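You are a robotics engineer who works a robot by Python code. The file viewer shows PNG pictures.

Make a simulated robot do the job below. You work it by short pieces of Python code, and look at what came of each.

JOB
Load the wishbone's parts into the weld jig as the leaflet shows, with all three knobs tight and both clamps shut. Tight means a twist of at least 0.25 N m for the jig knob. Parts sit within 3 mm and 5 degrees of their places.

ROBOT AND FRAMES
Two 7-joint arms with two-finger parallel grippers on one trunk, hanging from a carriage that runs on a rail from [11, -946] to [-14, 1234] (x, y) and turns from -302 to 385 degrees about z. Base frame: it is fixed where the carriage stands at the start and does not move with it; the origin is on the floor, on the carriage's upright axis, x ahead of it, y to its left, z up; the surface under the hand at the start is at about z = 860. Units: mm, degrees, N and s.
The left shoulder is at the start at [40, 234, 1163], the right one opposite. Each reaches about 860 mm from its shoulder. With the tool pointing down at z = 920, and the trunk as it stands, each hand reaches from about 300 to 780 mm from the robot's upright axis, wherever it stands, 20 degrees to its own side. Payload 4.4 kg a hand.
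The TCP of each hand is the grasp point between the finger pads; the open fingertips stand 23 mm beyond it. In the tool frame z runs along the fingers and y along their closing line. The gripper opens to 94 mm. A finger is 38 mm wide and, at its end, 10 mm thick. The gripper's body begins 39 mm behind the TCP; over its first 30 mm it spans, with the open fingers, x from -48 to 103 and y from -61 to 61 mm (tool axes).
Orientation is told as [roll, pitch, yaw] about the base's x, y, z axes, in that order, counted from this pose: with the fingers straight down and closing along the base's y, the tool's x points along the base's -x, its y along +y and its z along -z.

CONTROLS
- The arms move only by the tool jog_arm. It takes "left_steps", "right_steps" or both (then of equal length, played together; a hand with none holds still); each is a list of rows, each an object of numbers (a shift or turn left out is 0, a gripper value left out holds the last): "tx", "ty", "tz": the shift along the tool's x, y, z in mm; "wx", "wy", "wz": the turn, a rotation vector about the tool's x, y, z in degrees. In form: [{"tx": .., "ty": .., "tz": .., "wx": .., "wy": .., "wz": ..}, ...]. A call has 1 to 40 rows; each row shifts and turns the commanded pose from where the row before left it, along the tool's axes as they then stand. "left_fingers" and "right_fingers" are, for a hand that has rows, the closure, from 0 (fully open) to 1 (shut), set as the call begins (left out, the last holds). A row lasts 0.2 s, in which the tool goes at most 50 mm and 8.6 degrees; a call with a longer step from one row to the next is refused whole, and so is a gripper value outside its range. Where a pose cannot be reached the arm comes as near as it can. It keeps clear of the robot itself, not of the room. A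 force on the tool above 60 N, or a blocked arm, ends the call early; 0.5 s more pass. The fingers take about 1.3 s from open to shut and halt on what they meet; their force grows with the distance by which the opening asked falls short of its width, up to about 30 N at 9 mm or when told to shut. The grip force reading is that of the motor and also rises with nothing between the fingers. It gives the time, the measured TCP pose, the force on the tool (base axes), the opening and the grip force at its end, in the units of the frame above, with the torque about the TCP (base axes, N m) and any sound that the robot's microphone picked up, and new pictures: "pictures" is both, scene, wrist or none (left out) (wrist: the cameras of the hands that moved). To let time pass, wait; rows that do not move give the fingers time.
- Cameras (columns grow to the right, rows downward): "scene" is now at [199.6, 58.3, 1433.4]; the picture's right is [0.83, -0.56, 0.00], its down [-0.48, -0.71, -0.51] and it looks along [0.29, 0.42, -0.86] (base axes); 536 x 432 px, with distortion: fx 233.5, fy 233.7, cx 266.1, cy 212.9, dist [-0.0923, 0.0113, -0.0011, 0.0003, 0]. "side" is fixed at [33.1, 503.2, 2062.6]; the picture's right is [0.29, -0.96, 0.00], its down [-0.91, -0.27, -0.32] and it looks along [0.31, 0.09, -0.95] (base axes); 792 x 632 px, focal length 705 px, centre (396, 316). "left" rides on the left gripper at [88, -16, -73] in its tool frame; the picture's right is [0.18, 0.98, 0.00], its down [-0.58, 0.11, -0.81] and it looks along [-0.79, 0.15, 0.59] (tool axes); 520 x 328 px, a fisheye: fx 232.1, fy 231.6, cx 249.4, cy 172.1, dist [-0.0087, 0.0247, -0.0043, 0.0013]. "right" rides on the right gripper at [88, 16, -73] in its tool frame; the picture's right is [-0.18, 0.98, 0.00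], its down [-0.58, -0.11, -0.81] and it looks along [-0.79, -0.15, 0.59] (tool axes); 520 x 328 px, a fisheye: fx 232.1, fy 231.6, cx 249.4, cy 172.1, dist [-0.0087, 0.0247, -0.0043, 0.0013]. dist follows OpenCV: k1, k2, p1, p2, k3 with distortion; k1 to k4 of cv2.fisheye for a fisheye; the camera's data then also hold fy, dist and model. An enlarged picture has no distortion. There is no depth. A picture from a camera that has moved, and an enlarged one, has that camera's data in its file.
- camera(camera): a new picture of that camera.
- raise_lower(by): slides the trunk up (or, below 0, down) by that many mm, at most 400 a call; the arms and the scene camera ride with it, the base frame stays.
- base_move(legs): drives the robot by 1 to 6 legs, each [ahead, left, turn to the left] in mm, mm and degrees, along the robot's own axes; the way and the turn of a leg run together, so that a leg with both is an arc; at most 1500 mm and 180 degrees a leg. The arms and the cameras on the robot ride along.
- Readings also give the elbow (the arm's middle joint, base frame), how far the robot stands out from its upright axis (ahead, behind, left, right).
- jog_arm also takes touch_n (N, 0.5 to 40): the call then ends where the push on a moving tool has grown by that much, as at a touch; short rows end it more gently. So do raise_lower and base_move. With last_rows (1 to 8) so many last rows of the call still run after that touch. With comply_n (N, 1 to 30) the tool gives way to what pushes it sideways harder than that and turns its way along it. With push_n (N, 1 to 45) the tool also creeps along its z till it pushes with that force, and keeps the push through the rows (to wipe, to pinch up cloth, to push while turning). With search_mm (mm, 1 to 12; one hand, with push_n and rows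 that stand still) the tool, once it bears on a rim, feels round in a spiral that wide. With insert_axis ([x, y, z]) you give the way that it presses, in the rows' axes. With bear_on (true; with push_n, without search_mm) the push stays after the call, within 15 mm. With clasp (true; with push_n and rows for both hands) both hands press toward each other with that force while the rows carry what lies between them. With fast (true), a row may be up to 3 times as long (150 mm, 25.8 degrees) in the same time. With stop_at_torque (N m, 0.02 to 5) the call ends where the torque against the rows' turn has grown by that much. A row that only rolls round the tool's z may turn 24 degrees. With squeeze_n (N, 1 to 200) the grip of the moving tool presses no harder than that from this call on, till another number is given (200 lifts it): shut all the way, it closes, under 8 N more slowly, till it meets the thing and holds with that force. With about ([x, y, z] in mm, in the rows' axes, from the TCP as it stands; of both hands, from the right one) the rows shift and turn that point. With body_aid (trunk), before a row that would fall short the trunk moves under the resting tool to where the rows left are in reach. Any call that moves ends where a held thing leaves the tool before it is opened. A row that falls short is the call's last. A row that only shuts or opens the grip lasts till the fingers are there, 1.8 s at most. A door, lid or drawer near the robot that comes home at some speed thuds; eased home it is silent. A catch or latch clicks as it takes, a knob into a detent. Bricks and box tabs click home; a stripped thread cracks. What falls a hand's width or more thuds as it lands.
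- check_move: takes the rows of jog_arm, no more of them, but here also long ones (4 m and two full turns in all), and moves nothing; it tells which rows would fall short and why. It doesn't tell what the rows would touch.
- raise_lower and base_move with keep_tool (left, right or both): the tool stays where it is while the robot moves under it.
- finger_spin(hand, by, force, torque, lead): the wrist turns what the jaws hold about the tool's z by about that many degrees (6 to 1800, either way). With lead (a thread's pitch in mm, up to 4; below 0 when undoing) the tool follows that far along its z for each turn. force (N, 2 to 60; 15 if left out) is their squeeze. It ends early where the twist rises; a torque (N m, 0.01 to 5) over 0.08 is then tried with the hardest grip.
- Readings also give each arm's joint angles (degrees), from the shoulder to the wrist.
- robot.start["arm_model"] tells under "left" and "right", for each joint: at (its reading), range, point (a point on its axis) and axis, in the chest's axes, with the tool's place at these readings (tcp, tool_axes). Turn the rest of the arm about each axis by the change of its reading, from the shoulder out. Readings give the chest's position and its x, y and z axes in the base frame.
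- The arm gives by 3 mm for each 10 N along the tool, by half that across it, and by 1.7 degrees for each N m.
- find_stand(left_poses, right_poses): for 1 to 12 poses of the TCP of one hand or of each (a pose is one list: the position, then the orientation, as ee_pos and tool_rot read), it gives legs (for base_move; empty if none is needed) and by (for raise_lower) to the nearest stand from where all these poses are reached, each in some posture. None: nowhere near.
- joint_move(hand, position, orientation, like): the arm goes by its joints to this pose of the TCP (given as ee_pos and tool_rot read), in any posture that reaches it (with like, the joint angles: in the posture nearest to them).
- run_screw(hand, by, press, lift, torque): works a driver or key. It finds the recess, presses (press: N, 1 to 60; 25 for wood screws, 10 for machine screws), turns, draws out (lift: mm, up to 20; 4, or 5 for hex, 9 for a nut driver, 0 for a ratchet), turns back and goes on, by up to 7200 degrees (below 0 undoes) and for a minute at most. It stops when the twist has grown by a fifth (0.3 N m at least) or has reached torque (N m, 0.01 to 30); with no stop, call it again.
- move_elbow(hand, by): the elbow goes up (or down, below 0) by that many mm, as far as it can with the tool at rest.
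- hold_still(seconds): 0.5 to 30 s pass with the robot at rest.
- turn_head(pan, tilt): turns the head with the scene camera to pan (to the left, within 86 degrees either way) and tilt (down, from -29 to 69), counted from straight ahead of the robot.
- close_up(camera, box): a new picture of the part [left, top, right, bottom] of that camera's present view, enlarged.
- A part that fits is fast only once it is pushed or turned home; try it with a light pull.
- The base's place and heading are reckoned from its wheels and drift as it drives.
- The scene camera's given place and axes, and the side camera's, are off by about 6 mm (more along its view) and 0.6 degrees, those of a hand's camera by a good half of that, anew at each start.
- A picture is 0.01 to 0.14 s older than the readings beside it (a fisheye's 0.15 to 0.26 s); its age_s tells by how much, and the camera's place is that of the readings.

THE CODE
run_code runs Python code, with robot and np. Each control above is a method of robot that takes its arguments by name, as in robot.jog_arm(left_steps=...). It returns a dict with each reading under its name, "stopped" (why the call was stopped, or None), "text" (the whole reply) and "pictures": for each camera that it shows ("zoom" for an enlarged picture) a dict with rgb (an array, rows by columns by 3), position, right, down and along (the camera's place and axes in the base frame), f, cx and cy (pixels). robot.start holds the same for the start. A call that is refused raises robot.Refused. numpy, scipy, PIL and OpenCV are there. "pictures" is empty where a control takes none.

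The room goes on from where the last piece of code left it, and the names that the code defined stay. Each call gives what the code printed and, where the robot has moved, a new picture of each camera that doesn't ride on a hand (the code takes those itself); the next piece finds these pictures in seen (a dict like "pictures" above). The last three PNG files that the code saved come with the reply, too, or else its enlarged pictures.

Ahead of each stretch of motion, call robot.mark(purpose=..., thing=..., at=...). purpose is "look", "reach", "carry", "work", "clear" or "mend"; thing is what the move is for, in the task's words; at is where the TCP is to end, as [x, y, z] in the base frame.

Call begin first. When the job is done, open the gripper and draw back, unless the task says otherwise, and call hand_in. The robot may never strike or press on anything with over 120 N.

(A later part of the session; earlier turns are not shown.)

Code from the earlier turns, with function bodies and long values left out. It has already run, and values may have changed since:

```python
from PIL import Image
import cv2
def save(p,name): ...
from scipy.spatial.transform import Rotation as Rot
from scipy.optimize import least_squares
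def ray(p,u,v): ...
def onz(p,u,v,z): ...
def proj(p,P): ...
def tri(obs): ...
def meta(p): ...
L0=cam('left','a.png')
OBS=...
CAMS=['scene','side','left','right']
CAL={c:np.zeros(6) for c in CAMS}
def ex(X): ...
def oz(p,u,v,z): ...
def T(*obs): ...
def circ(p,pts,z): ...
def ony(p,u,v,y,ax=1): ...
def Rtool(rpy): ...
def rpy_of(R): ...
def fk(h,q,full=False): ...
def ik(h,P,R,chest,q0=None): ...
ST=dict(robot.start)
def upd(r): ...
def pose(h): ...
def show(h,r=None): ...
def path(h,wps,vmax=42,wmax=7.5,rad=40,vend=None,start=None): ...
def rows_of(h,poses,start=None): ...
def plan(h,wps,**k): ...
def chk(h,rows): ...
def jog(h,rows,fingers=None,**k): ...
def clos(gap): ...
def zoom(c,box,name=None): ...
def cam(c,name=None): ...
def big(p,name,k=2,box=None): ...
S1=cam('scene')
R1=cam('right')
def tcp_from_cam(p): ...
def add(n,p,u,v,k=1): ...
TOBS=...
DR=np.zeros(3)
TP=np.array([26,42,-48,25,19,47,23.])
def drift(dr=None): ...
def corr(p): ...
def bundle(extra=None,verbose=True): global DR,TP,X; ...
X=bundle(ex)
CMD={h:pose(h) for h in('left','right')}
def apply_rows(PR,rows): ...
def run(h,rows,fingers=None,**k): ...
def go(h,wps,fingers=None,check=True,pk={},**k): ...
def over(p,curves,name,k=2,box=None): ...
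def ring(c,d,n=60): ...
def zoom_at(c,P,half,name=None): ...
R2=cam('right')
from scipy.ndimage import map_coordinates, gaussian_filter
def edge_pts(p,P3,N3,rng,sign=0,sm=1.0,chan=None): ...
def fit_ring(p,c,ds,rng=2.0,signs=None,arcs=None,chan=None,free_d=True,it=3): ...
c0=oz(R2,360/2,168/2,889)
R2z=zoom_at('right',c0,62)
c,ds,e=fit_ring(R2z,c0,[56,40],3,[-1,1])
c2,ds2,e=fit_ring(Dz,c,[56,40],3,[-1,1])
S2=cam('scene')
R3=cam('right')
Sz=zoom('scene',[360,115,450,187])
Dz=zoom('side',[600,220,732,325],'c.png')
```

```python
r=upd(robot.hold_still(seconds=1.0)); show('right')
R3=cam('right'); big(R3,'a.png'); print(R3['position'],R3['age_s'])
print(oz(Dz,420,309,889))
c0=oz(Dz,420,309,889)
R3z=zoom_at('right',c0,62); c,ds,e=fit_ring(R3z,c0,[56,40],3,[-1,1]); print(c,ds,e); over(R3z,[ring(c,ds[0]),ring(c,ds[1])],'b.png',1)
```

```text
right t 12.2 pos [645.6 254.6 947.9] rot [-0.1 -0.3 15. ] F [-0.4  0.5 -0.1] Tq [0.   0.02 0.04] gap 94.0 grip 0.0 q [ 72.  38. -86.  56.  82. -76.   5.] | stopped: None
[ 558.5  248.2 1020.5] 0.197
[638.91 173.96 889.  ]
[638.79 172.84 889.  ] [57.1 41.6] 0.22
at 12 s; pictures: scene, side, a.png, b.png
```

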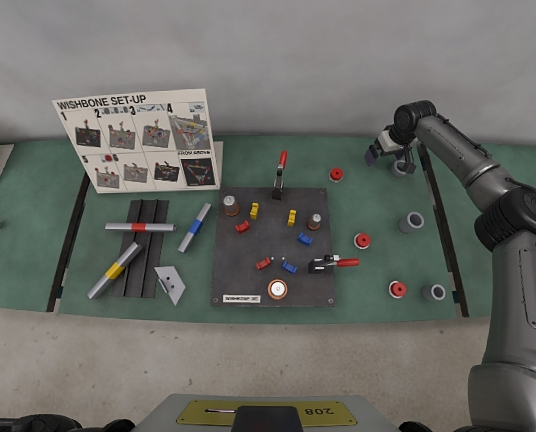

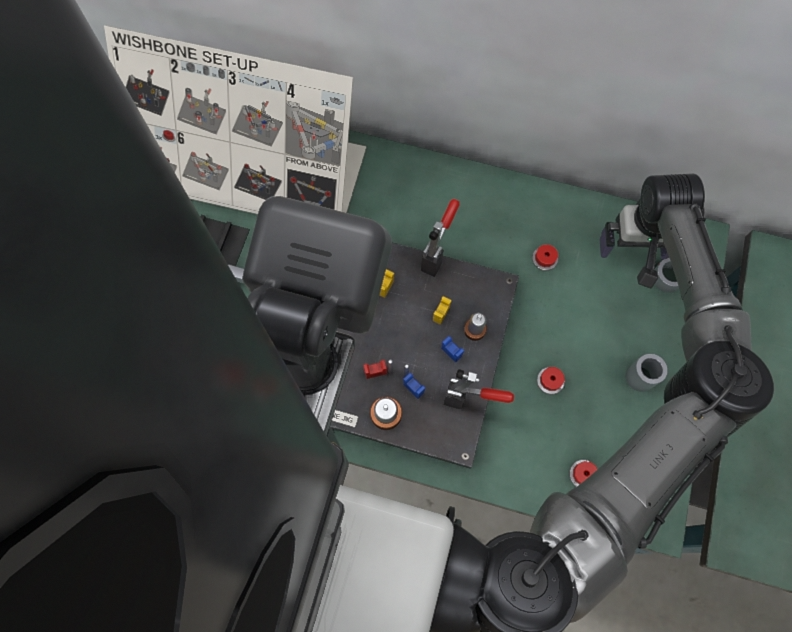

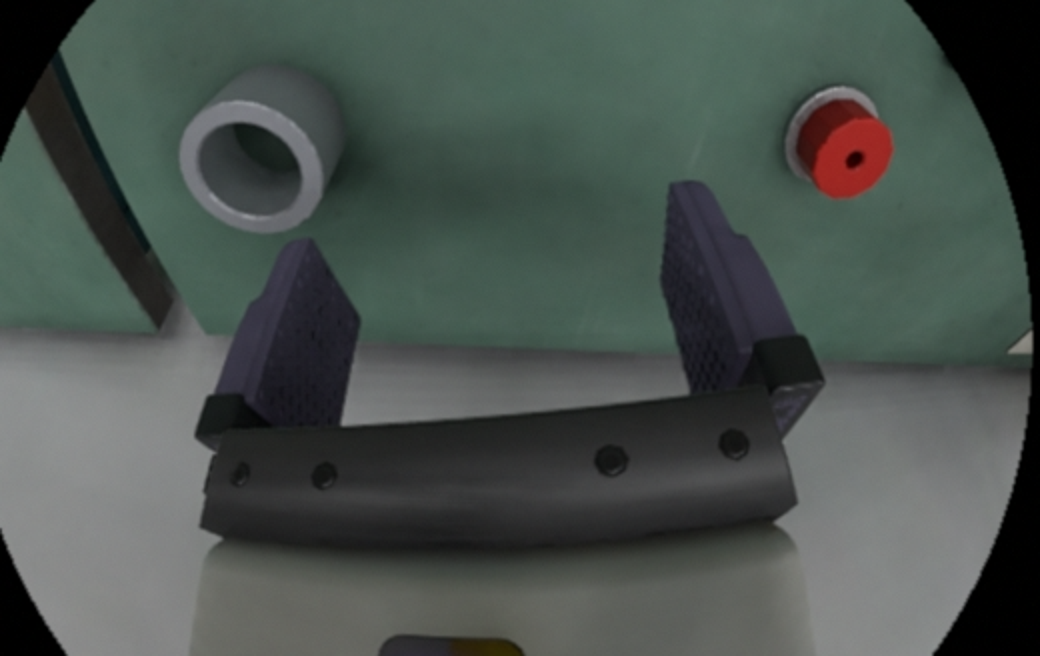

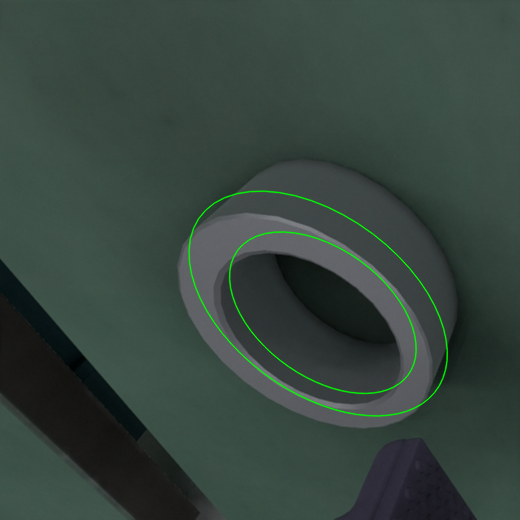

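```python
R4=cam('right'); print(np.abs(R4['rgb'].astype(int)-R3['rgb']).mean(2)[30:120,85:180].mean())
c0=oz(R3z,307,323,889); print(c0)
R3z=zoom_at('right',c0,62); c,ds,e=fit_ring(R3z,c0,[56,40],3,[-1,1]); print(c,ds,e); over(R3z,[ring(c,ds[0]),ring(c,ds[1])],'a.png',1)
Dz=zoom_at('side',c,53); c2,ds2,e=fit_ring(Dz,c,[56,40],3,[-1,1],arcs=[(60,230)],free_d=False); print(c2,ds2,e); over(Dz,[ring(c2,ds2[0]),ring(c2,ds2[1])],'b.png',1)
k=zoom_at('right',X['K1'],30); print(fit_ring(k,X['K1'],[9],2.5,[1],chan=[1,0,0])); over(k,[ring(X['K1'],9)],'c.png',1)
```

```text
4.127212475633528
[639.3  167.56 889.  ]
[643.28 167.9  889.  ] [57.3 40.8] 0.11
[639.71 167.97 889.  ] [56. 40.] 0.09
(array([615.48, 394.49, 879.69]), array([8.5]), 0.03)
at 12 s; pictures: a.png, b.png, c.png
```

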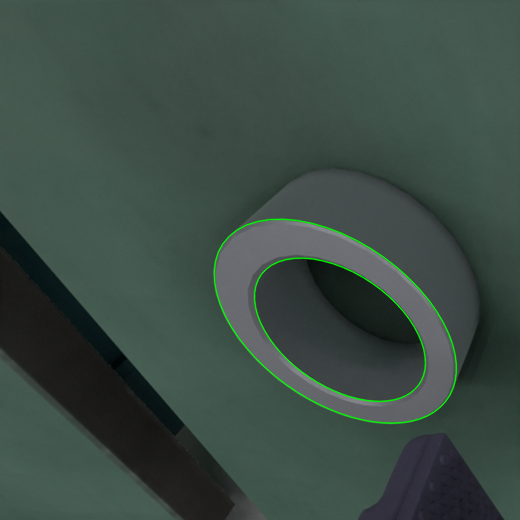

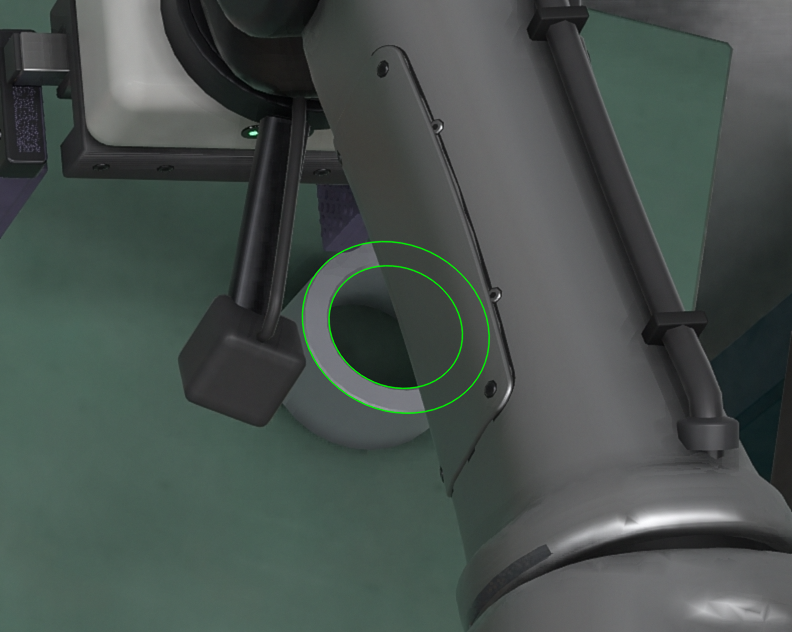

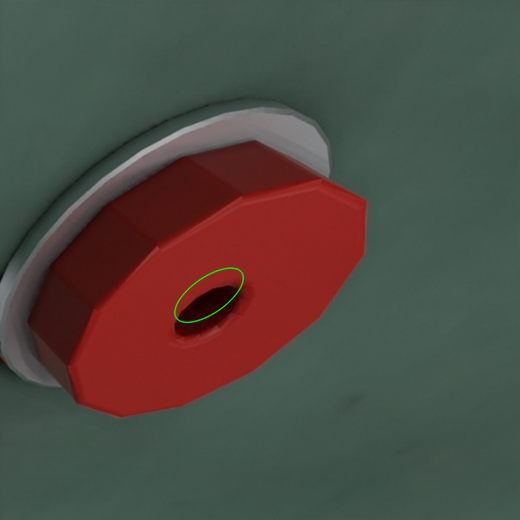

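```python
def shot(p): return (p['cam'],)+tuple(np.round(np.array(p['position'])/1.0).astype(int))
def addfit(n,p,c):
    uv=proj(corr(p),c)[0]; OBS.setdefault(n,[]).append((p,uv[0],uv[1]))
addfit('BA2',R3z,c); addfit('BA2',Dz,c2)
add('K1',k,213,315)
TOBS+=[('bo',1,Dz,100,167,R3z),('bi',1,Dz,165,168,R3z),('bi',-1,Dz,321,172,R3z),('bo',1,Sz,279/2,496/2,R3z),('bi',1,Sz,341/2,483/2,R3z),('bi',-1,Sz,487/2,451/2,R3z)]
for n,d,sg,ch in [('BB',[51.5,36],[-1,1],None),('K1',[9],[1],[1,0,0]),('K2',[9],[1],[1,0,0]),('K3',[9],[1],[1,0,0])]:
    z=zoom_at('scene',X[n],36); addfit(n,z,fit_ring(z,X[n],d,3,sg,chan=ch)[0])
SH={}
def shotkey(p):
    if p['cam']=='side': return None
    for kk in SH:
        if kk[0]==p['cam'] and np.linalg.norm(np.array(kk[1:])-p['position'])<0.45: return kk
    kk=(p['cam'],)+tuple(float(t) for t in p['position']); SH[kk]=np.zeros(6); return kk
def corr(p):
    e=CAL[p['cam']]; M=np.stack([p['right'],p['down'],p['along']],1)
    M2=M@Rot.from_rotvec(np.radians(e[3:])).as_matrix(); o=np.array(p['position'])+M@e[:3]
    kk=shotkey(p)
    if kk: o=o+SH[kk][:3]; M2=Rot.from_rotvec(np.radians(SH[kk][3:])).as_matrix()@M2
    if p['frame']==0: Rm,t=drift(); M2=Rm@M2; o=Rm@o+t
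    q=dict(p); q['position']=o; q['right'],q['down'],q['along']=M2.T
    return q
def bundle(extra=None,verbose=True,st=0.7,sr=0.06):
    global DR,TP,X
    names=[n for n in OBS if len(OBS[n])>1]; X0=np.array([T(*OBS[n])[0] for n in names])
    items=[]
    for i,n in enumerate(names):
        for p,u,v in OBS[n]: items.append((p,u,v,i,None,0,None))
    for n,s,p,u,v,hp in TOBS: items.append((p,u,v,-1,n,s,hp))
    for it in items:
        shotkey(it[0]); 
        if it[6] is not None: shotkey(it[6])
    keys=[kk for kk in SH if any(shotkey(it[0])==kk or (it[6] is not None and shotkey(it[6])==kk) for it in items)]
    si=lambda p:(keys.index(shotkey(p)) if shotkey(p) else len(keys))
    ci=np.array([CAMS.index(it[0]['cam']) for it in items]); O=np.array([it[0]['position'] for it in items],float)
    M=np.array([np.stack([it[0]['right'],it[0]['down'],it[0]['along']],1) for it in items]); r=np.array([np.linalg.solve(m,ray(*it[:3])) for m,it in zip(M,items)])
    ff=np.array([it[0]['f'] for it in items]); f0=np.array([it[0]['frame']==0 for it in items]); sh=np.array([si(it[0]) for it in items]); pi=np.array([it[3] for it in items])
    ti=np.where(pi<0)[0]; tP=np.array([tcp_from_cam(items[i][6])[0] for i in ti]); tR=np.array([tcp_from_cam(items[i][6])[1] for i in ti]); tO=np.array([items[i][6]['position'] for i in ti])
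    tsh=np.array([si(items[i][6]) for i in ti]); tf0=np.array([items[i][6]['frame']==0 for i in ti]); tn=[items[i][4] for i in ti]; tsg=[items[i][5] for i in ti]
    s0=np.array([0.25 if (it[4] is None or it[4][0]=='b') else 0.6 for it in items])
    sig=np.array([[4,4,6,.4,.4,.4]]*2+[[2.2,2.2,3.3,.25,.25,.25]]*2); ns=len(keys)
    def f(x,det=False):
        cal=x[:24].reshape(4,6); dr=x[24:27]; tp=x[27:34]; S=np.vstack([x[34:34+6*ns].reshape(-1,6),np.zeros(6)]); XX=x[34+6*ns:].reshape(-1,3)
        Rc=Rot.from_rotvec(np.radians(cal[:,3:])).as_matrix(); Rs=Rot.from_rotvec(np.radians(S[:,3:])).as_matrix(); Rm,t=drift(dr)
        oo=O+np.einsum('nij,nj->ni',M,cal[ci,:3])+S[sh,:3]; rr=np.einsum('nij,nj->ni',Rs[sh]@M@Rc[ci],r)
        oo[f0]=oo[f0]@Rm.T+t; rr[f0]=rr[f0]@Rm.T
        P=XX[np.maximum(pi,0)].copy()
        q=np.array([{'bo':[tp[0],sg*tp[1],tp[2]],'bi':[tp[0],sg*tp[3],tp[2]],'fn':[tp[4],sg*tp[5],tp[6]],'ff':[-tp[4],sg*tp[5],tp[6]]}[n] for n,sg in zip(tn,tsg)])
        W=tO+S[tsh,:3]+np.einsum('nij,nj->ni',Rs[tsh],tP-tO+np.einsum('nij,nj->ni',tR,q)); W[tf0]=W[tf0]@Rm.T+t; P[ti]=W
        d=P-oo; e=d-rr*((d*rr).sum(1)/(rr*rr).sum(1))[:,None]; s=np.hypot(np.linalg.norm(d,axis=1)*0.8/ff,s0)
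        if det: return np.linalg.norm(e,axis=1).round(1)
        out=[(e/s[:,None]).ravel(),(cal/sig).ravel(),dr/np.array([8,8,.7]),(tp[4:]-[18.7,47,22.7])/0.5,(S[:-1]/np.array([st]*3+[sr]*3)).ravel()]
        if extra: out.append(np.array(extra(dict(zip(names,XX)))))
        return np.concatenate(out)
    x0=np.r_[np.concatenate([CAL[c] for c in CAMS]),DR,TP,np.concatenate([SH[kk] for kk in keys]),X0.ravel()]
    s=least_squares(f,x0,loss='soft_l1',f_scale=2.0)
    for i,c in enumerate(CAMS): CAL[c]=s.x[6*i:6*i+6]
    for i,kk in enumerate(keys): SH[kk]=s.x[34+6*i:40+6*i]
    DR=s.x[24:27]; TP=s.x[27:34]; X=dict(zip(names,s.x[34+6*ns:].reshape(-1,3))); D=f(s.x,True)
    if verbose:
        for c in CAMS: print(c,CAL[c])
        print('drift',DR,'tool',TP,D[ti])
        for kk in keys: print(kk,SH[kk])
        for i,n in enumerate(names): print(n,X[n],D[pi==i])
    return X
def ex(X):
    return [(X[a][2]-X[b][2])/0.2 for a,b in [('K1','K2'),('K2','K3'),('SFR','SNR'),('SNR','SNL'),('SNL','SFL'),('BA','BA2'),('pinL','pinR')]]
X=bundle(ex)
```

```text
scene [-1.63 -4.36  8.29 -0.29 -0.17 -0.46]
side [ 1.23 -2.01  1.05  0.18 -0.1   0.05]
left [ 0.84  0.66  1.67  0.09 -0.12 -0.18]
right [ 0.87 -1.37  1.67 -0.48  0.22 -0.16]
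drift [-0.    1.85  0.04] tool [ 26.34  39.54 -48.7   21.65  18.59  47.81  22.6 ] [0.  0.1 0.2 0.1 0.1 0.1 0.4 0.3 0.1 0.1 0.1 0.1 0.6 0.2 0.1 0.3 0.1 0.1 0.  0.1 0.3 0.5 0.7 0.1 0.  0.2 0.1 0.3 0.2 0.4]
('scene', 199.6, 58.3, 1433.4) [ 0.18 -0.23 -0.16 -0.02 -0.01 -0.03]
('left', 243.1, 461.1, 1294.4) [-0.13 -0.    0.15 -0.    0.01  0.  ]
('right', 429.1, 55.5, 1232.9) [-0.12  0.27  0.18  0.02  0.    0.01]
('scene', 209.9, 615.7, 1543.0) [ 0.38 -0.05  0.26 -0.01 -0.02  0.01]
('right', 420.2, 676.0, 1352.5) [ 0.16 -0.24  0.26 -0.04 -0.04 -0.01]
('right', 558.5, 248.2, 1020.5) [-0.42 -0.11 -0.57 -0.    0.02  0.01]
('scene', 210.7, 614.2, 1547.8) [-0.11  0.39 -0.16  0.04  0.02  0.02]
K1 [614.36 393.49 881.1 ] [0.1 0.3 0.4 0.9 0.1 0.3 2.8 0.2 0.4]
K2 [390.7  332.39 881.08] [0.2 0.1 0.4 0.2 0. ]
K3 [249.82 243.86 881.06] [0.2 0.1 0.3 0.3]
BA [648.33 255.43 890.49] [0.1 0.1 0.4 0.1]
BB [442.83 183.08 918.25] [0.1 0.  0.7 0.1 0.1]
BC [238.77 148.62 908.22] [0.  0.  0.1]
SFR [545.01 446.72 879.94] [0.1 0.3 0.6 0.5 0.6 0.1 0.2 0.  1.8]
SNR [218.99 442.12 879.93] [0.1 0.4 0. ]
SNL [214.6  752.95 879.92] [0.1 0.2 0.5 0.8 0.2]
SFL [540.66 757.51 879.92] [0.4 0.6 0.2 3.2]
PL [479.56 726.38 963.48] [0.1 0.1 0.1]
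PR [435.55 482.68 957.99] [0.1 0.5 0.1]
PN [247.1  587.78 948.92] [0.1 0.3 0.1 0.1]
G1 [268.52 899.48 865.05] [0.1 0.5 0.9]
G2 [246.23 882.79 864.04] [0.  0.1 0.2]
Ga [297.26 945.65 865.74] [0.1 0.3]
Gb [303.89 888.08 864.69] [0.1 0.4 0.2]
Gc [246.94 846.23 861.86] [0.  0.5 1.8]
Gd [194.16 868.55 862.5 ] [0.  0.3 0.4]
pinL [321.87 603.09 943.11] [0.1 0.1 0.1 0.3]
pinR [322.08 574.89 943.11] [0.1 0.1 0.1]
BA2 [641.44 169.85 890.51] [0.2 0.2]
at 12 s; pictures: 105_zoom.png, 107_zoom.png, 109_zoom.png
```

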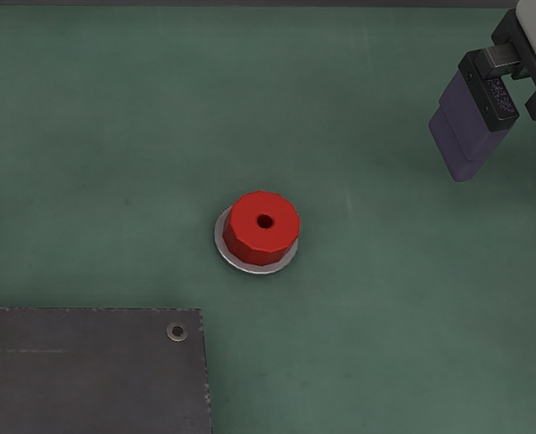

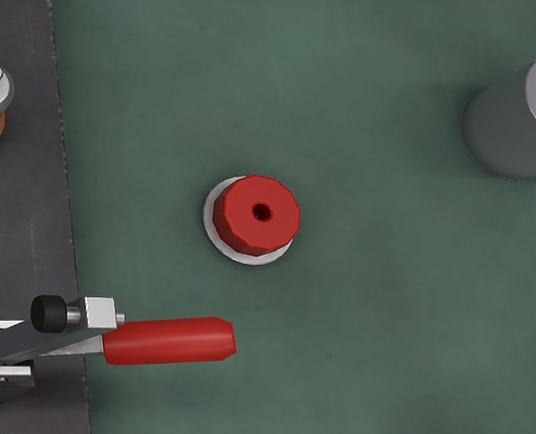

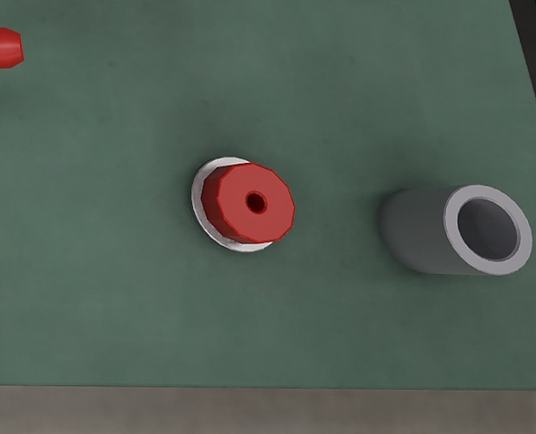

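```python
for n in OBS: OBS[n]=[o for o in OBS[n] if o[0] is not R1]
TOBS=[t for t in TOBS if t[2] is not R1 and t[2] is not L0]
X=bundle(ex,verbose=False); print(CAL,X['BA2'],X['PN'],X['PL'],X['PR'])
CMD['right']=(np.array([646.7,255,947.2]),CMD['right'][1])
b=X['BA2']
robot.mark(purpose='reach',thing='wide short bush',at=[b[0],b[1],889.5])
go('right',[([b[0],b[1],945],[0,0,15]),([b[0],b[1],889.5],[0,0,15])],pk=dict(vmax=30,rad=22))
R5=cam('right'); big(R5,'a.png'); print(tcp_from_cam(R5)[0])
R5z=zoom_at('right',b,90); c,ds,e=fit_ring(R5z,b,[56,40],3,[-1,1]); print(c,ds,e); over(R5z,[ring(c,ds[0]),ring(c,ds[1])],'b.png',1)
```

```text
{'scene': array([-2.23, -4.56,  8.86, -0.27, -0.12, -0.44]), 'side': array([-0.22, -1.57,  2.3 ,  0.19, -0.03,  0.07]), 'left': array([ 0.85,  0.78,  1.69,  0.11, -0.14, -0.16]), 'right': array([ 0.87, -0.79,  1.78, -0.15,  0.21, -0.03])} [641.17 169.98 890.79] [247.68 587.87 949.16] [479.92 726.05 963.79] [435.81 482.73 958.28]
right t 14.2 pos [641.3 168.3 889.6] rot [-0.1 -0.3 15. ] F [ 0.4 -0.4 -0.1] Tq [0.05 0.02 0.02] gap 94.0 grip 0.1 q [ 66.  36. -82.  38.  83. -70. -13.] | stopped: None
   > right joints allow a turn about the tool's z of: [180.0, -160.0]
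   meas-cmd [ 0.13 -1.68  0.1 ] [-0.02 -0.32 -0.  ]
[642.09 168.27 889.05]
[643.41 169.2  890.79] [56.8 40.6] 0.1
at 14 s; pictures: scene, side, a.png, b.png
```

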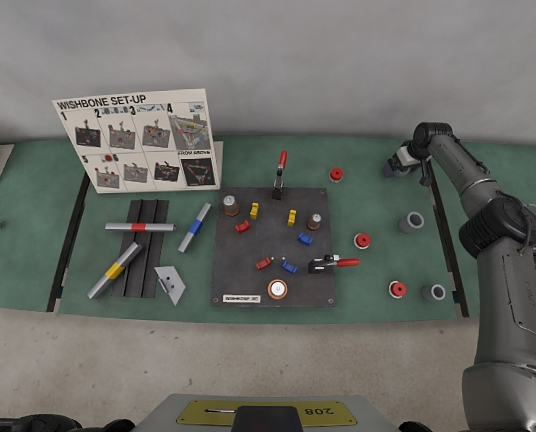

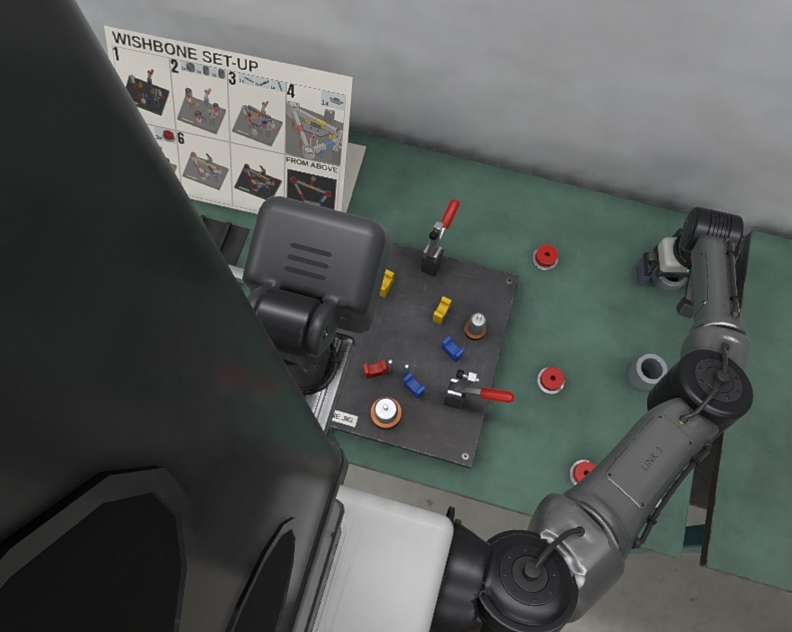

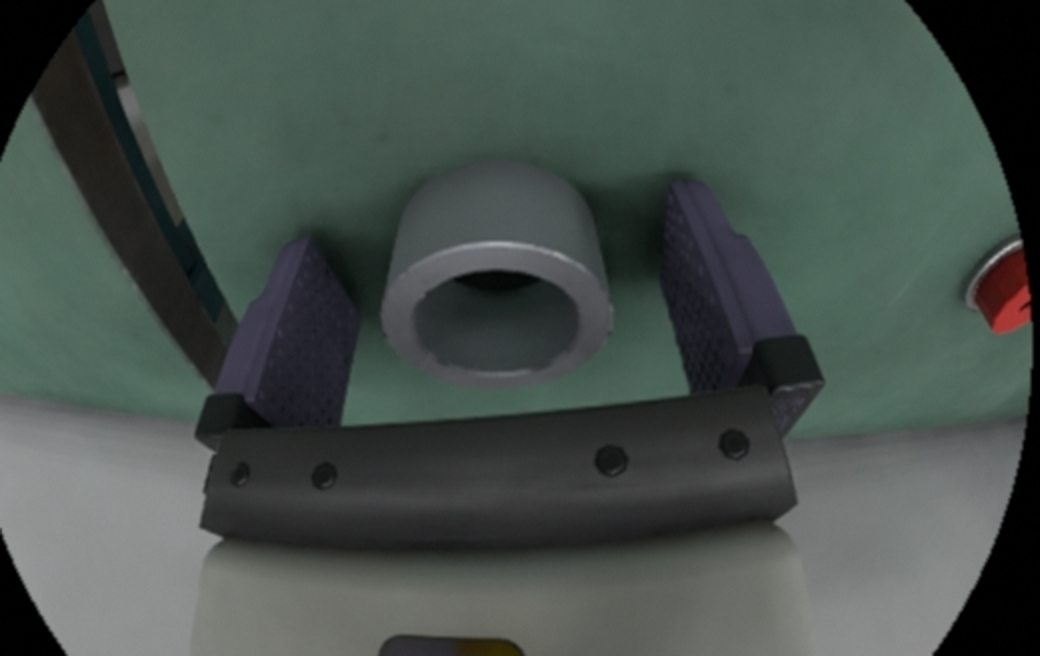

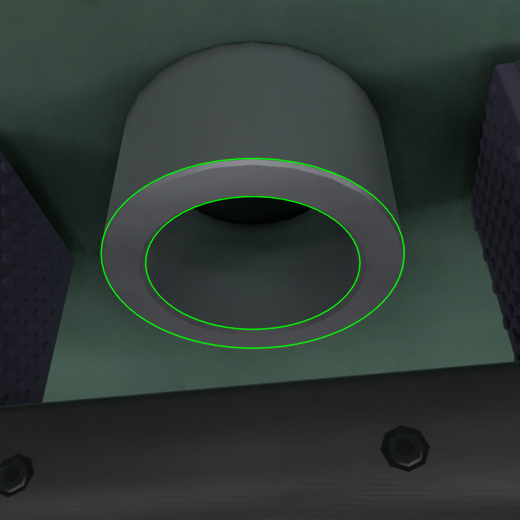

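```python
run('right',[{}],fingers=1.0)
assert 50<ST['right_finger_gap']<58
pn=X['PN']
robot.mark(purpose='carry',thing='wide short bush',at=[pn[0],pn[1],932])
go('right',[([635,175,990],[0,0,15]),([400,420,1115],[0,0,18]),([pn[0],pn[1],1115],[0,0,20]),([pn[0],pn[1],1035],[0,0,20])],pk=dict(rad=60))
R6=cam('right'); big(R6,'a.png'); print(tcp_from_cam(R6)[0])
```

```text
right t 15.7 pos [641.3 168.3 889.7] rot [ 0.  -0.3 15. ] F [-0.4 -0.1 -0.4] Tq [-0.07 -0.05  0.01] gap 55.6 grip 29.2 q [ 66.  36. -82.  38.  83. -70. -13.] | stopped: None
   > right joints allow a turn about the tool's z of: [180.0, -160.0]
   meas-cmd [ 0.13 -1.68  0.2 ] [ 0.08 -0.29 -0.  ]
right t 20.6 pos [ 248.3  586.9 1033. ] rot [ 0.   0.  20.1] F [ 0.2 -0.7 -1.9] Tq [ 0.    0.02 -0.01] gap 55.6 grip 30.0 q [ 74.  19. -96. 138.  72. -94. 100.] | stopped: None
   > right joints allow a turn about the tool's z of: [80.0, -280.0]
   meas-cmd [ 0.62 -0.97 -2.  ] [ 0.  -0.   0.1]
[ 248.92  586.96 1034.72]
at 21 s; pictures: scene, side, a.png
```

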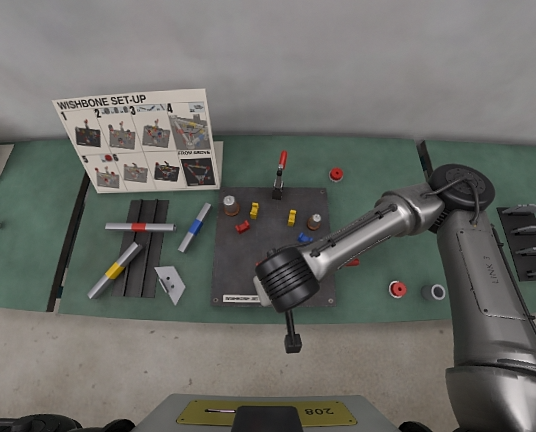

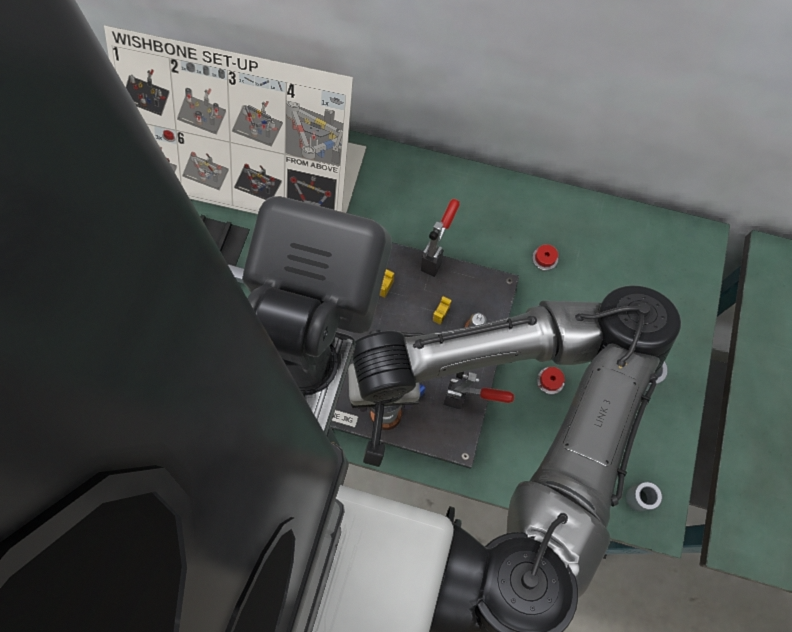

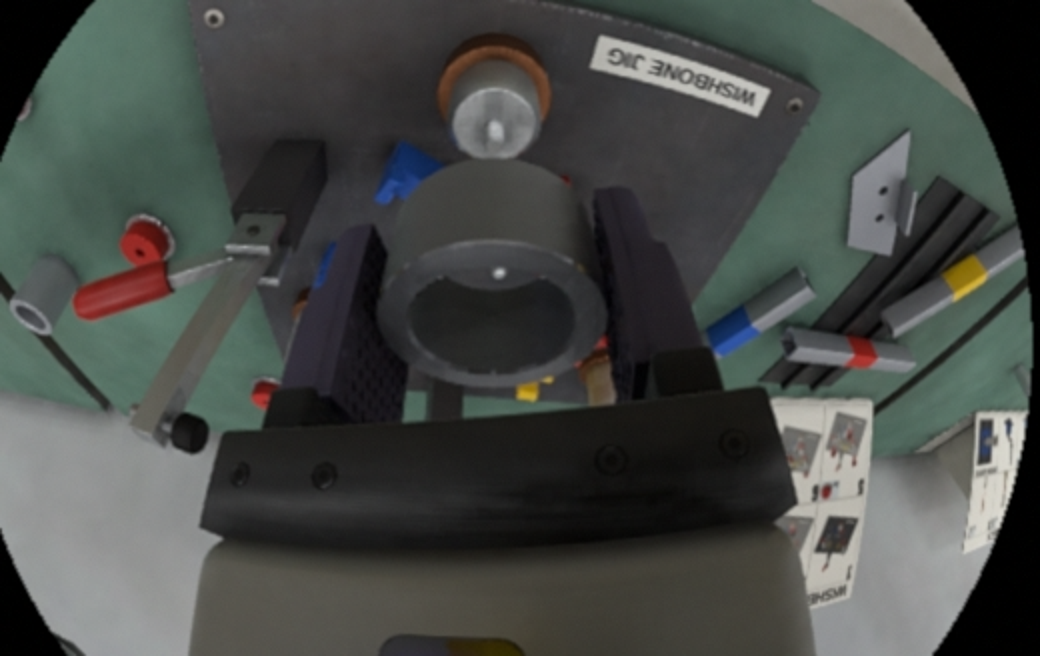

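```python
A=zoom_at('right',[pn[0],pn[1],925],40); over(A,[pn,ring([pn[0],pn[1],933.5],34.5),ring([pn[0],pn[1],903.5],55)],'a.png',2)
Pt,Rt=tcp_from_cam(A)
B=zoom_at('right',Pt,90); c,ds,e=fit_ring(B,Pt+[0,0,2.5],[56,40],3,[0,0]); print(c-Pt,ds,e); over(B,[ring(c,ds[0]),ring(c,ds[1]),ring(c-[0,0,30],56)],'b.png',2)
C1=zoom_at('right',X['SNR'],25); C2=zoom_at('right',X['SNL'],25)
for nm,p in(('SNR',C1),('SNL',C2)): print(nm,X[nm],fit_ring(p,X[nm],[12],3,[-1]))
over(C1,[ring(X['SNR'],12)],'c.png',1)
```

```text
[ 0.02 -0.22  2.5 ] [56.1 40.2] 0.09
SNR [219.49 442.37 880.42] (array([219.53, 441.9 , 880.42]), array([8.4]), 0.19)
SNL [215.37 752.72 880.4 ] (array([216.71, 751.64, 880.4 ]), array([11.2]), 0.09)
at 21 s; pictures: a.png, b.png, c.png
```

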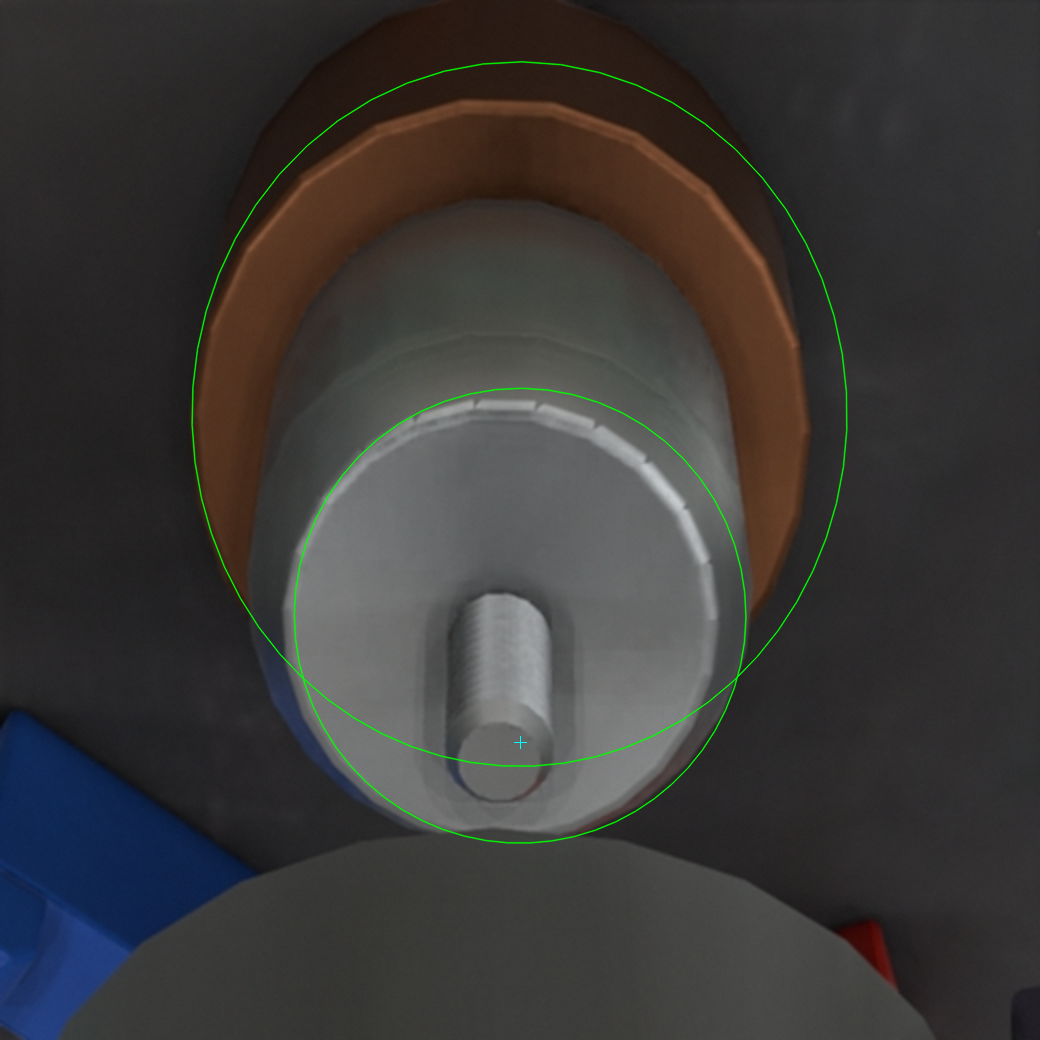

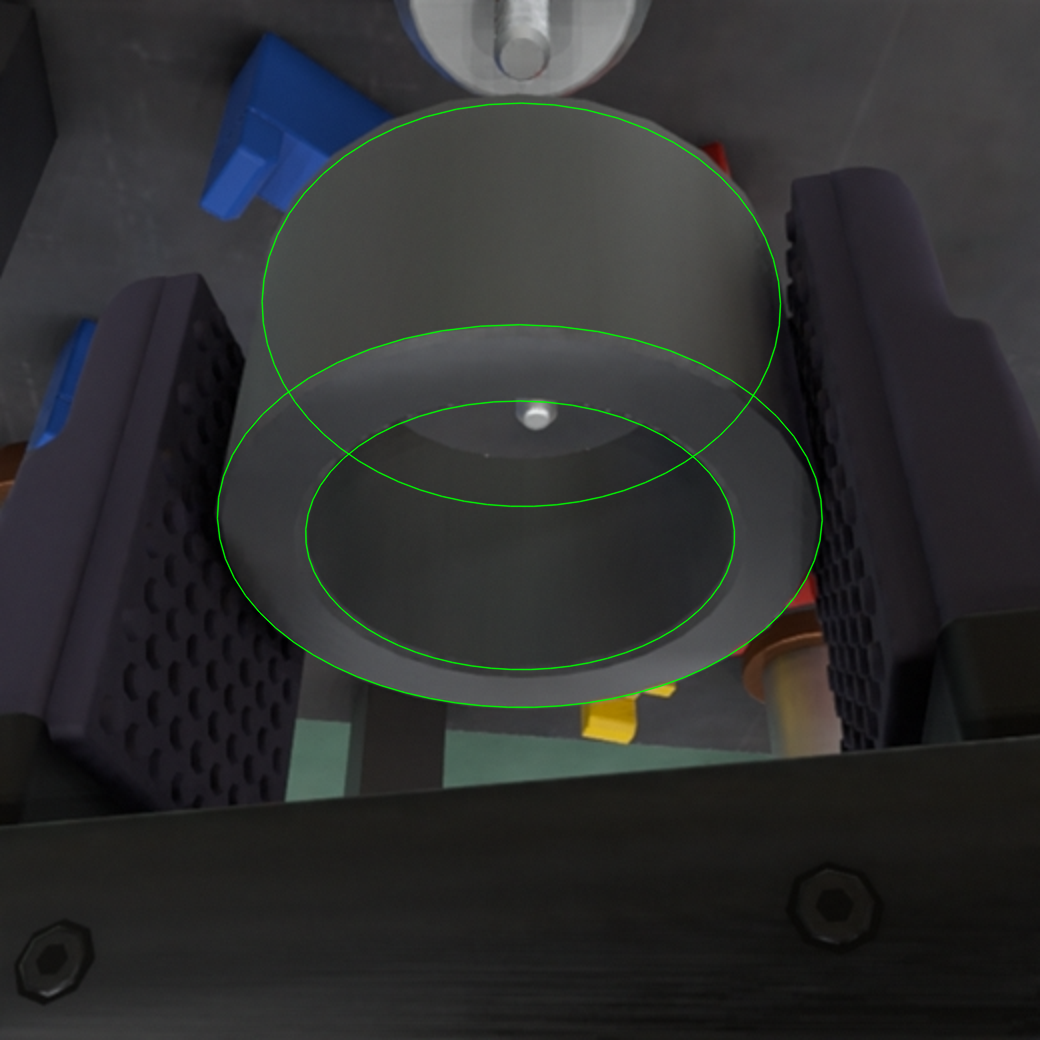

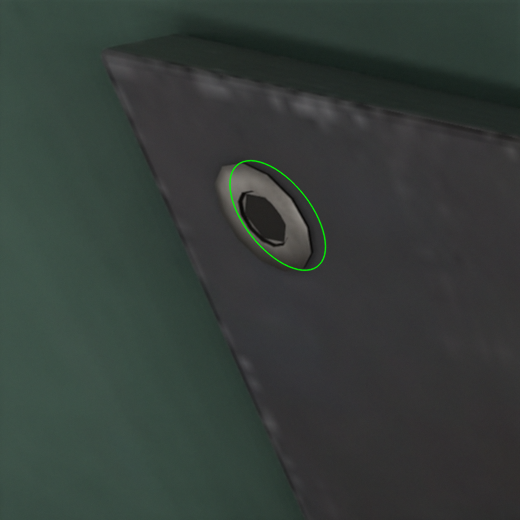

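```python
add('PN',A,499,762,2); add('SNR',C1,263,217); add('pinL',B,536,418,2)
c=fit_ring(C2,X['SNL'],[11.5],3,[-1])[0]; over(C2,[ring(c,11.5)],'a.png',1); addfit('SNL',C2,c)
X=bundle(ex)
def tcpc(p):
    kk=shotkey(p); P,R=tcp_from_cam(p); dR=Rot.from_rotvec(np.radians(SH[kk][3:])).as_matrix()
    return p['position']+SH[kk][:3]+dR@(P-p['position']),dR@R
print('stud',oz(A,499/2,762/2,X['PN'][2]),'tcp',tcpc(A)[0])
for z in (931,933,935): print(fit_ring(A,[X['PN'][0],X['PN'][1],z],[33],2.5,[-1],arcs=[(90,310)]))
c,ds,e=fit_ring(B,tcpc(A)[0]+[0,0,2.5],[56,40],3,[0,0]); print(c,ds)
```

```text
scene [-1.85 -5.17  9.55 -0.29 -0.12 -0.46]
side [-0.12 -1.93  3.88  0.18 -0.02  0.04]
left [ 0.82  0.7   1.94  0.09 -0.13 -0.18]
right [ 0.65 -0.96  1.98 -0.22  0.36 -0.05]
drift [0.91 1.73 0.02] tool [ 26.16  39.39 -48.61  21.6   18.49  47.74  22.58] [0.1 0.2 0.  0.1 0.1 0.1 0.2 0.  0.  0.  0.3 0.2 0.3 0.4 0.1 0.1 0.3 0.5 0.7 0.2 0.2 0.  0.1 0.3 0.3 0.3]
('scene', 199.6, 58.3, 1433.4) [-0.1  -0.15  0.02 -0.01  0.01 -0.01]
('left', 243.1, 461.1, 1294.4) [-0.09  0.01  0.18 -0.    0.    0.  ]
('right', 429.1, 55.5, 1232.9) [ 0.13  0.12  0.17  0.01 -0.01 -0.  ]
('scene', 209.9, 615.7, 1543.0) [ 0.45 -0.19  0.09 -0.03 -0.03 -0.  ]
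('right', 420.2, 676.0, 1352.5) [ 0.16 -0.66  0.26 -0.   -0.   -0.01]
('right', 558.5, 248.2, 1020.5) [-0.28 -0.04 -0.12 -0.01  0.    0.  ]
('scene', 210.7, 614.2, 1547.8) [-0.09  0.25 -0.18  0.02  0.02  0.02]
('right', 161.2, 572.2, 1108.3) [-0.23  0.61 -0.38  0.01  0.    0.03]
K1 [614.27 393.27 882.32] [0.1 0.3 0.4 0.8 0.1 0.3 0.1 0.2]
K2 [391.32 332.52 882.3 ] [0.1 0.1 0.4 0.2 0. ]
K3 [250.81 244.33 882.29] [0.1 0.  0.3 0.3]
BA [648.41 255.52 891.28] [0.  0.1 0.5 0.1]
BB [443.22 183.6  919.38] [0.2 0.1 0.8 0.1 0.1]
BC [239.73 149.39 909.44] [0.1 0.  0.1]
SFR [545.23 446.39 881.15] [0.2 0.3 0.6 0.5 0.4 0.1 0.1 0.1]
SNR [220.1  441.99 881.13] [0.2 0.3 0.1 0.2]
SNL [216.03 751.82 881.12] [0.2 0.2 0.6 0.8 0.2 0. ]
SFL [541.05 756.13 881.11] [0.3 0.6 0.3]
PL [480.1 725.3 964.3] [0.1 0.  0.1]
PR [436.15 482.41 958.8 ] [0.1 0.5 0.1]
PN [248.38 587.3  950.08] [0.2 0.4 0.2 0.2 0.2]
G1 [269.83 897.71 866.35] [0.1 0.4 0.8]
G2 [247.6  881.11 865.33] [0.  0.2 0.3]
Ga [298.48 943.66 867.04] [0.1 0.4]
Gb [305.06 886.33 865.99] [0.1 0.5 0.2]
Gc [248.29 844.69 863.14] [0.  0.5 1.8]
Gd [195.71 866.95 863.79] [0.  0.3 0.4]
pinL [322.86 602.44 943.92] [0.2 0.1 0.2 0.3 0.2]
pinR [323.06 574.39 943.92] [0.1 0.1 0.2]
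BA2 [641.4  170.25 891.27] [0.1 0.1]
stud [248.55 587.37 950.08] tcp [ 248.68  587.63 1034.34]
(array([249.03, 587.56, 931.  ]), array([33.5]), 0.09)
(array([248.05, 587.4 , 933.  ]), array([33.1]), 0.07)
(array([247.04, 587.24, 935.  ]), array([32.7]), 0.07)
[ 248.65  587.5  1036.84] [56.  40.1]
at 21 s; pictures: a.png
```

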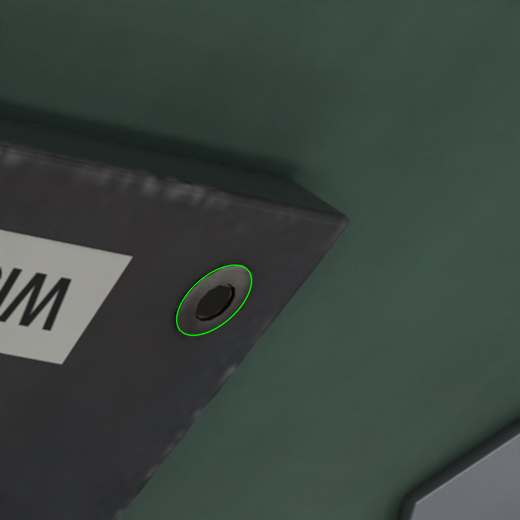

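```python
def down(h,d,step=5,**k):
    P,R=CMD[h]; n=int(np.ceil(abs(d)/step)); t=R.T@np.array([0,0,-d/n])
    return run(h,[dict(tx=float(t[0]),ty=float(t[1]),tz=float(t[2]))]*n,**k)
CMD['right']=(tcpc(A)[0],CMD['right'][1])
go('right',[([248.45,587.35,966],[0,0,20])],pk=dict(vmax=28))
down('right',39,touch_n=6)
R7=cam('right'); big(R7,'a.png'); print(tcp_from_cam(R7)[0])
```

```text
right t 22.1 pos [247.5 585.3 964.1] rot [ 0.   0.  20.1] F [-0.3 -0.6 -3.3] Tq [-0.01  0.   -0.02] gap 55.6 grip 30.1 q [  68.   20. -104.  133.   60.  -90.   96.] | stopped: None
   > right joints allow a turn about the tool's z of: [90.0, -310.0]
   meas-cmd [-0.95 -2.05 -1.9 ] [ 0.  -0.   0.1]
right t 24.3 pos [247.8 586.1 932.4] rot [ 0.   0.  20.1] F [ 0.5 -0.6 -3.4] Tq [0.   0.01 0.  ] gap 55.6 grip 30.4 q [  65.   20. -106.  130.   56.  -87.   95.] | stopped: stopped in row 8 (right hand): the force on the tool changed by as much as was asked; the commanded pose now lies on the row's line, as far along as the tool got
   > right joints allow a turn about the tool's z of: [100.0, -300.0]
   > stopped in row 8 (right hand): the force on the tool changed by as much as was asked; the commanded pose now lies on the row's line, as far along as the tool got
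[249.45 587.66 932.64]
at 24 s; pictures: scene, side, a.png
```

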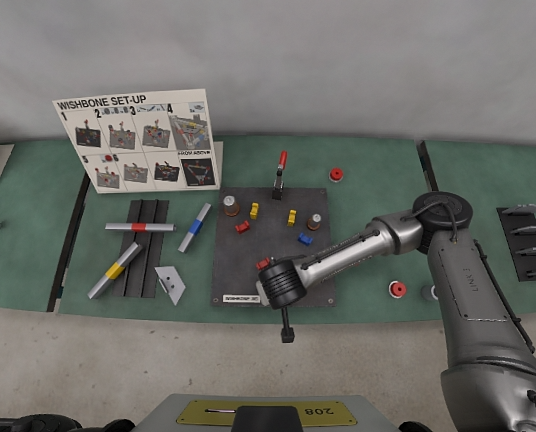

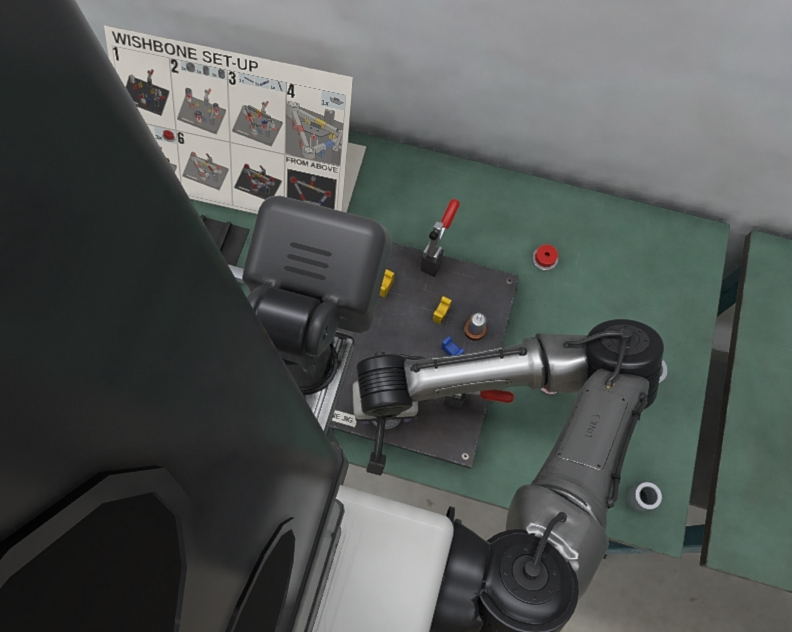

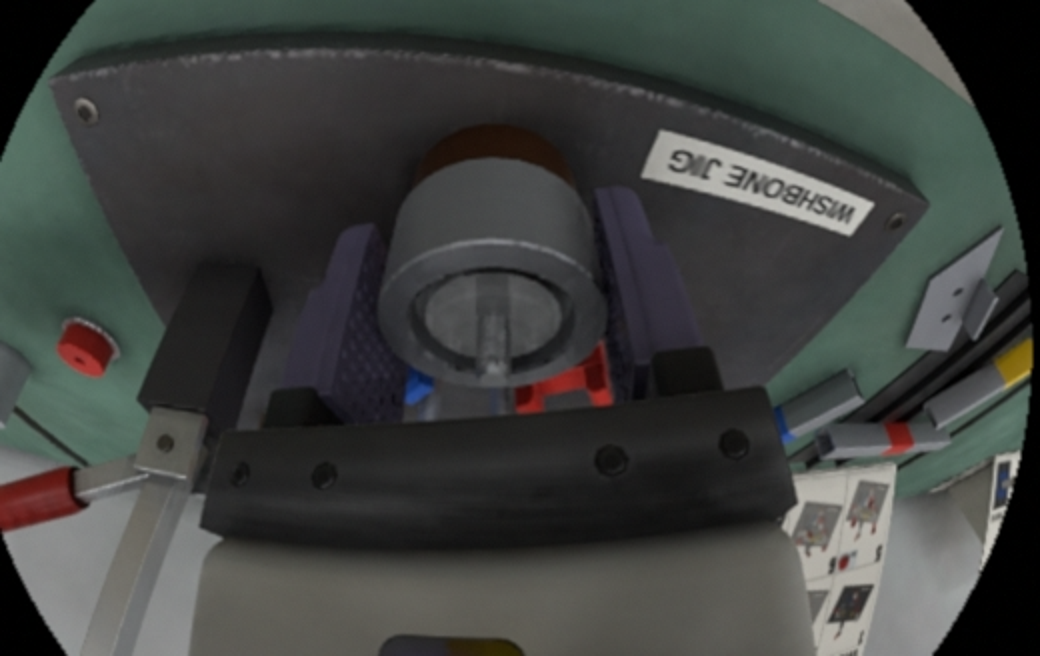

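```python
def chestT(): return np.array(ST['chest position']),np.array(ST['chest axes']).T
def armpts(h,q=None):
    c,Rc=chestT(); P,R,pts=fk(h,ST[h+'_joint angles'] if q is None else q,True); return [c+Rc@p for p in pts]+[c+Rc@P]
pts=armpts('right'); print(np.array(pts), ST['right_elbow'])
def segd(a,b,p):
    t=np.clip((p-a)@(b-a)/((b-a)@(b-a)),0,1); return np.linalg.norm(a+t*(b-a)-p)
print(segd(pts[4],pts[5],np.array([307,471,1057.])))
z=zoom('side',[350,320,560,470],'a.png'); z=zoom('right',[0,170,150,328],'b.png')
```

```text
[[  35.23  450.24 1287.5 ]
 [  36.19  377.35 1287.5 ]
 [ 132.02  339.8  1242.4 ]
 [ 360.93  280.51 1124.95]
 [ 341.39  385.14 1102.91]
 [ 248.96  586.07 1093.2 ]
 [ 248.84  586.14 1038.2 ]
 [ 248.48  586.09  931.21]] [360.4, 278.3, 1128.0]
42.07427034835194
at 24 s; pictures: a.png, b.png
```

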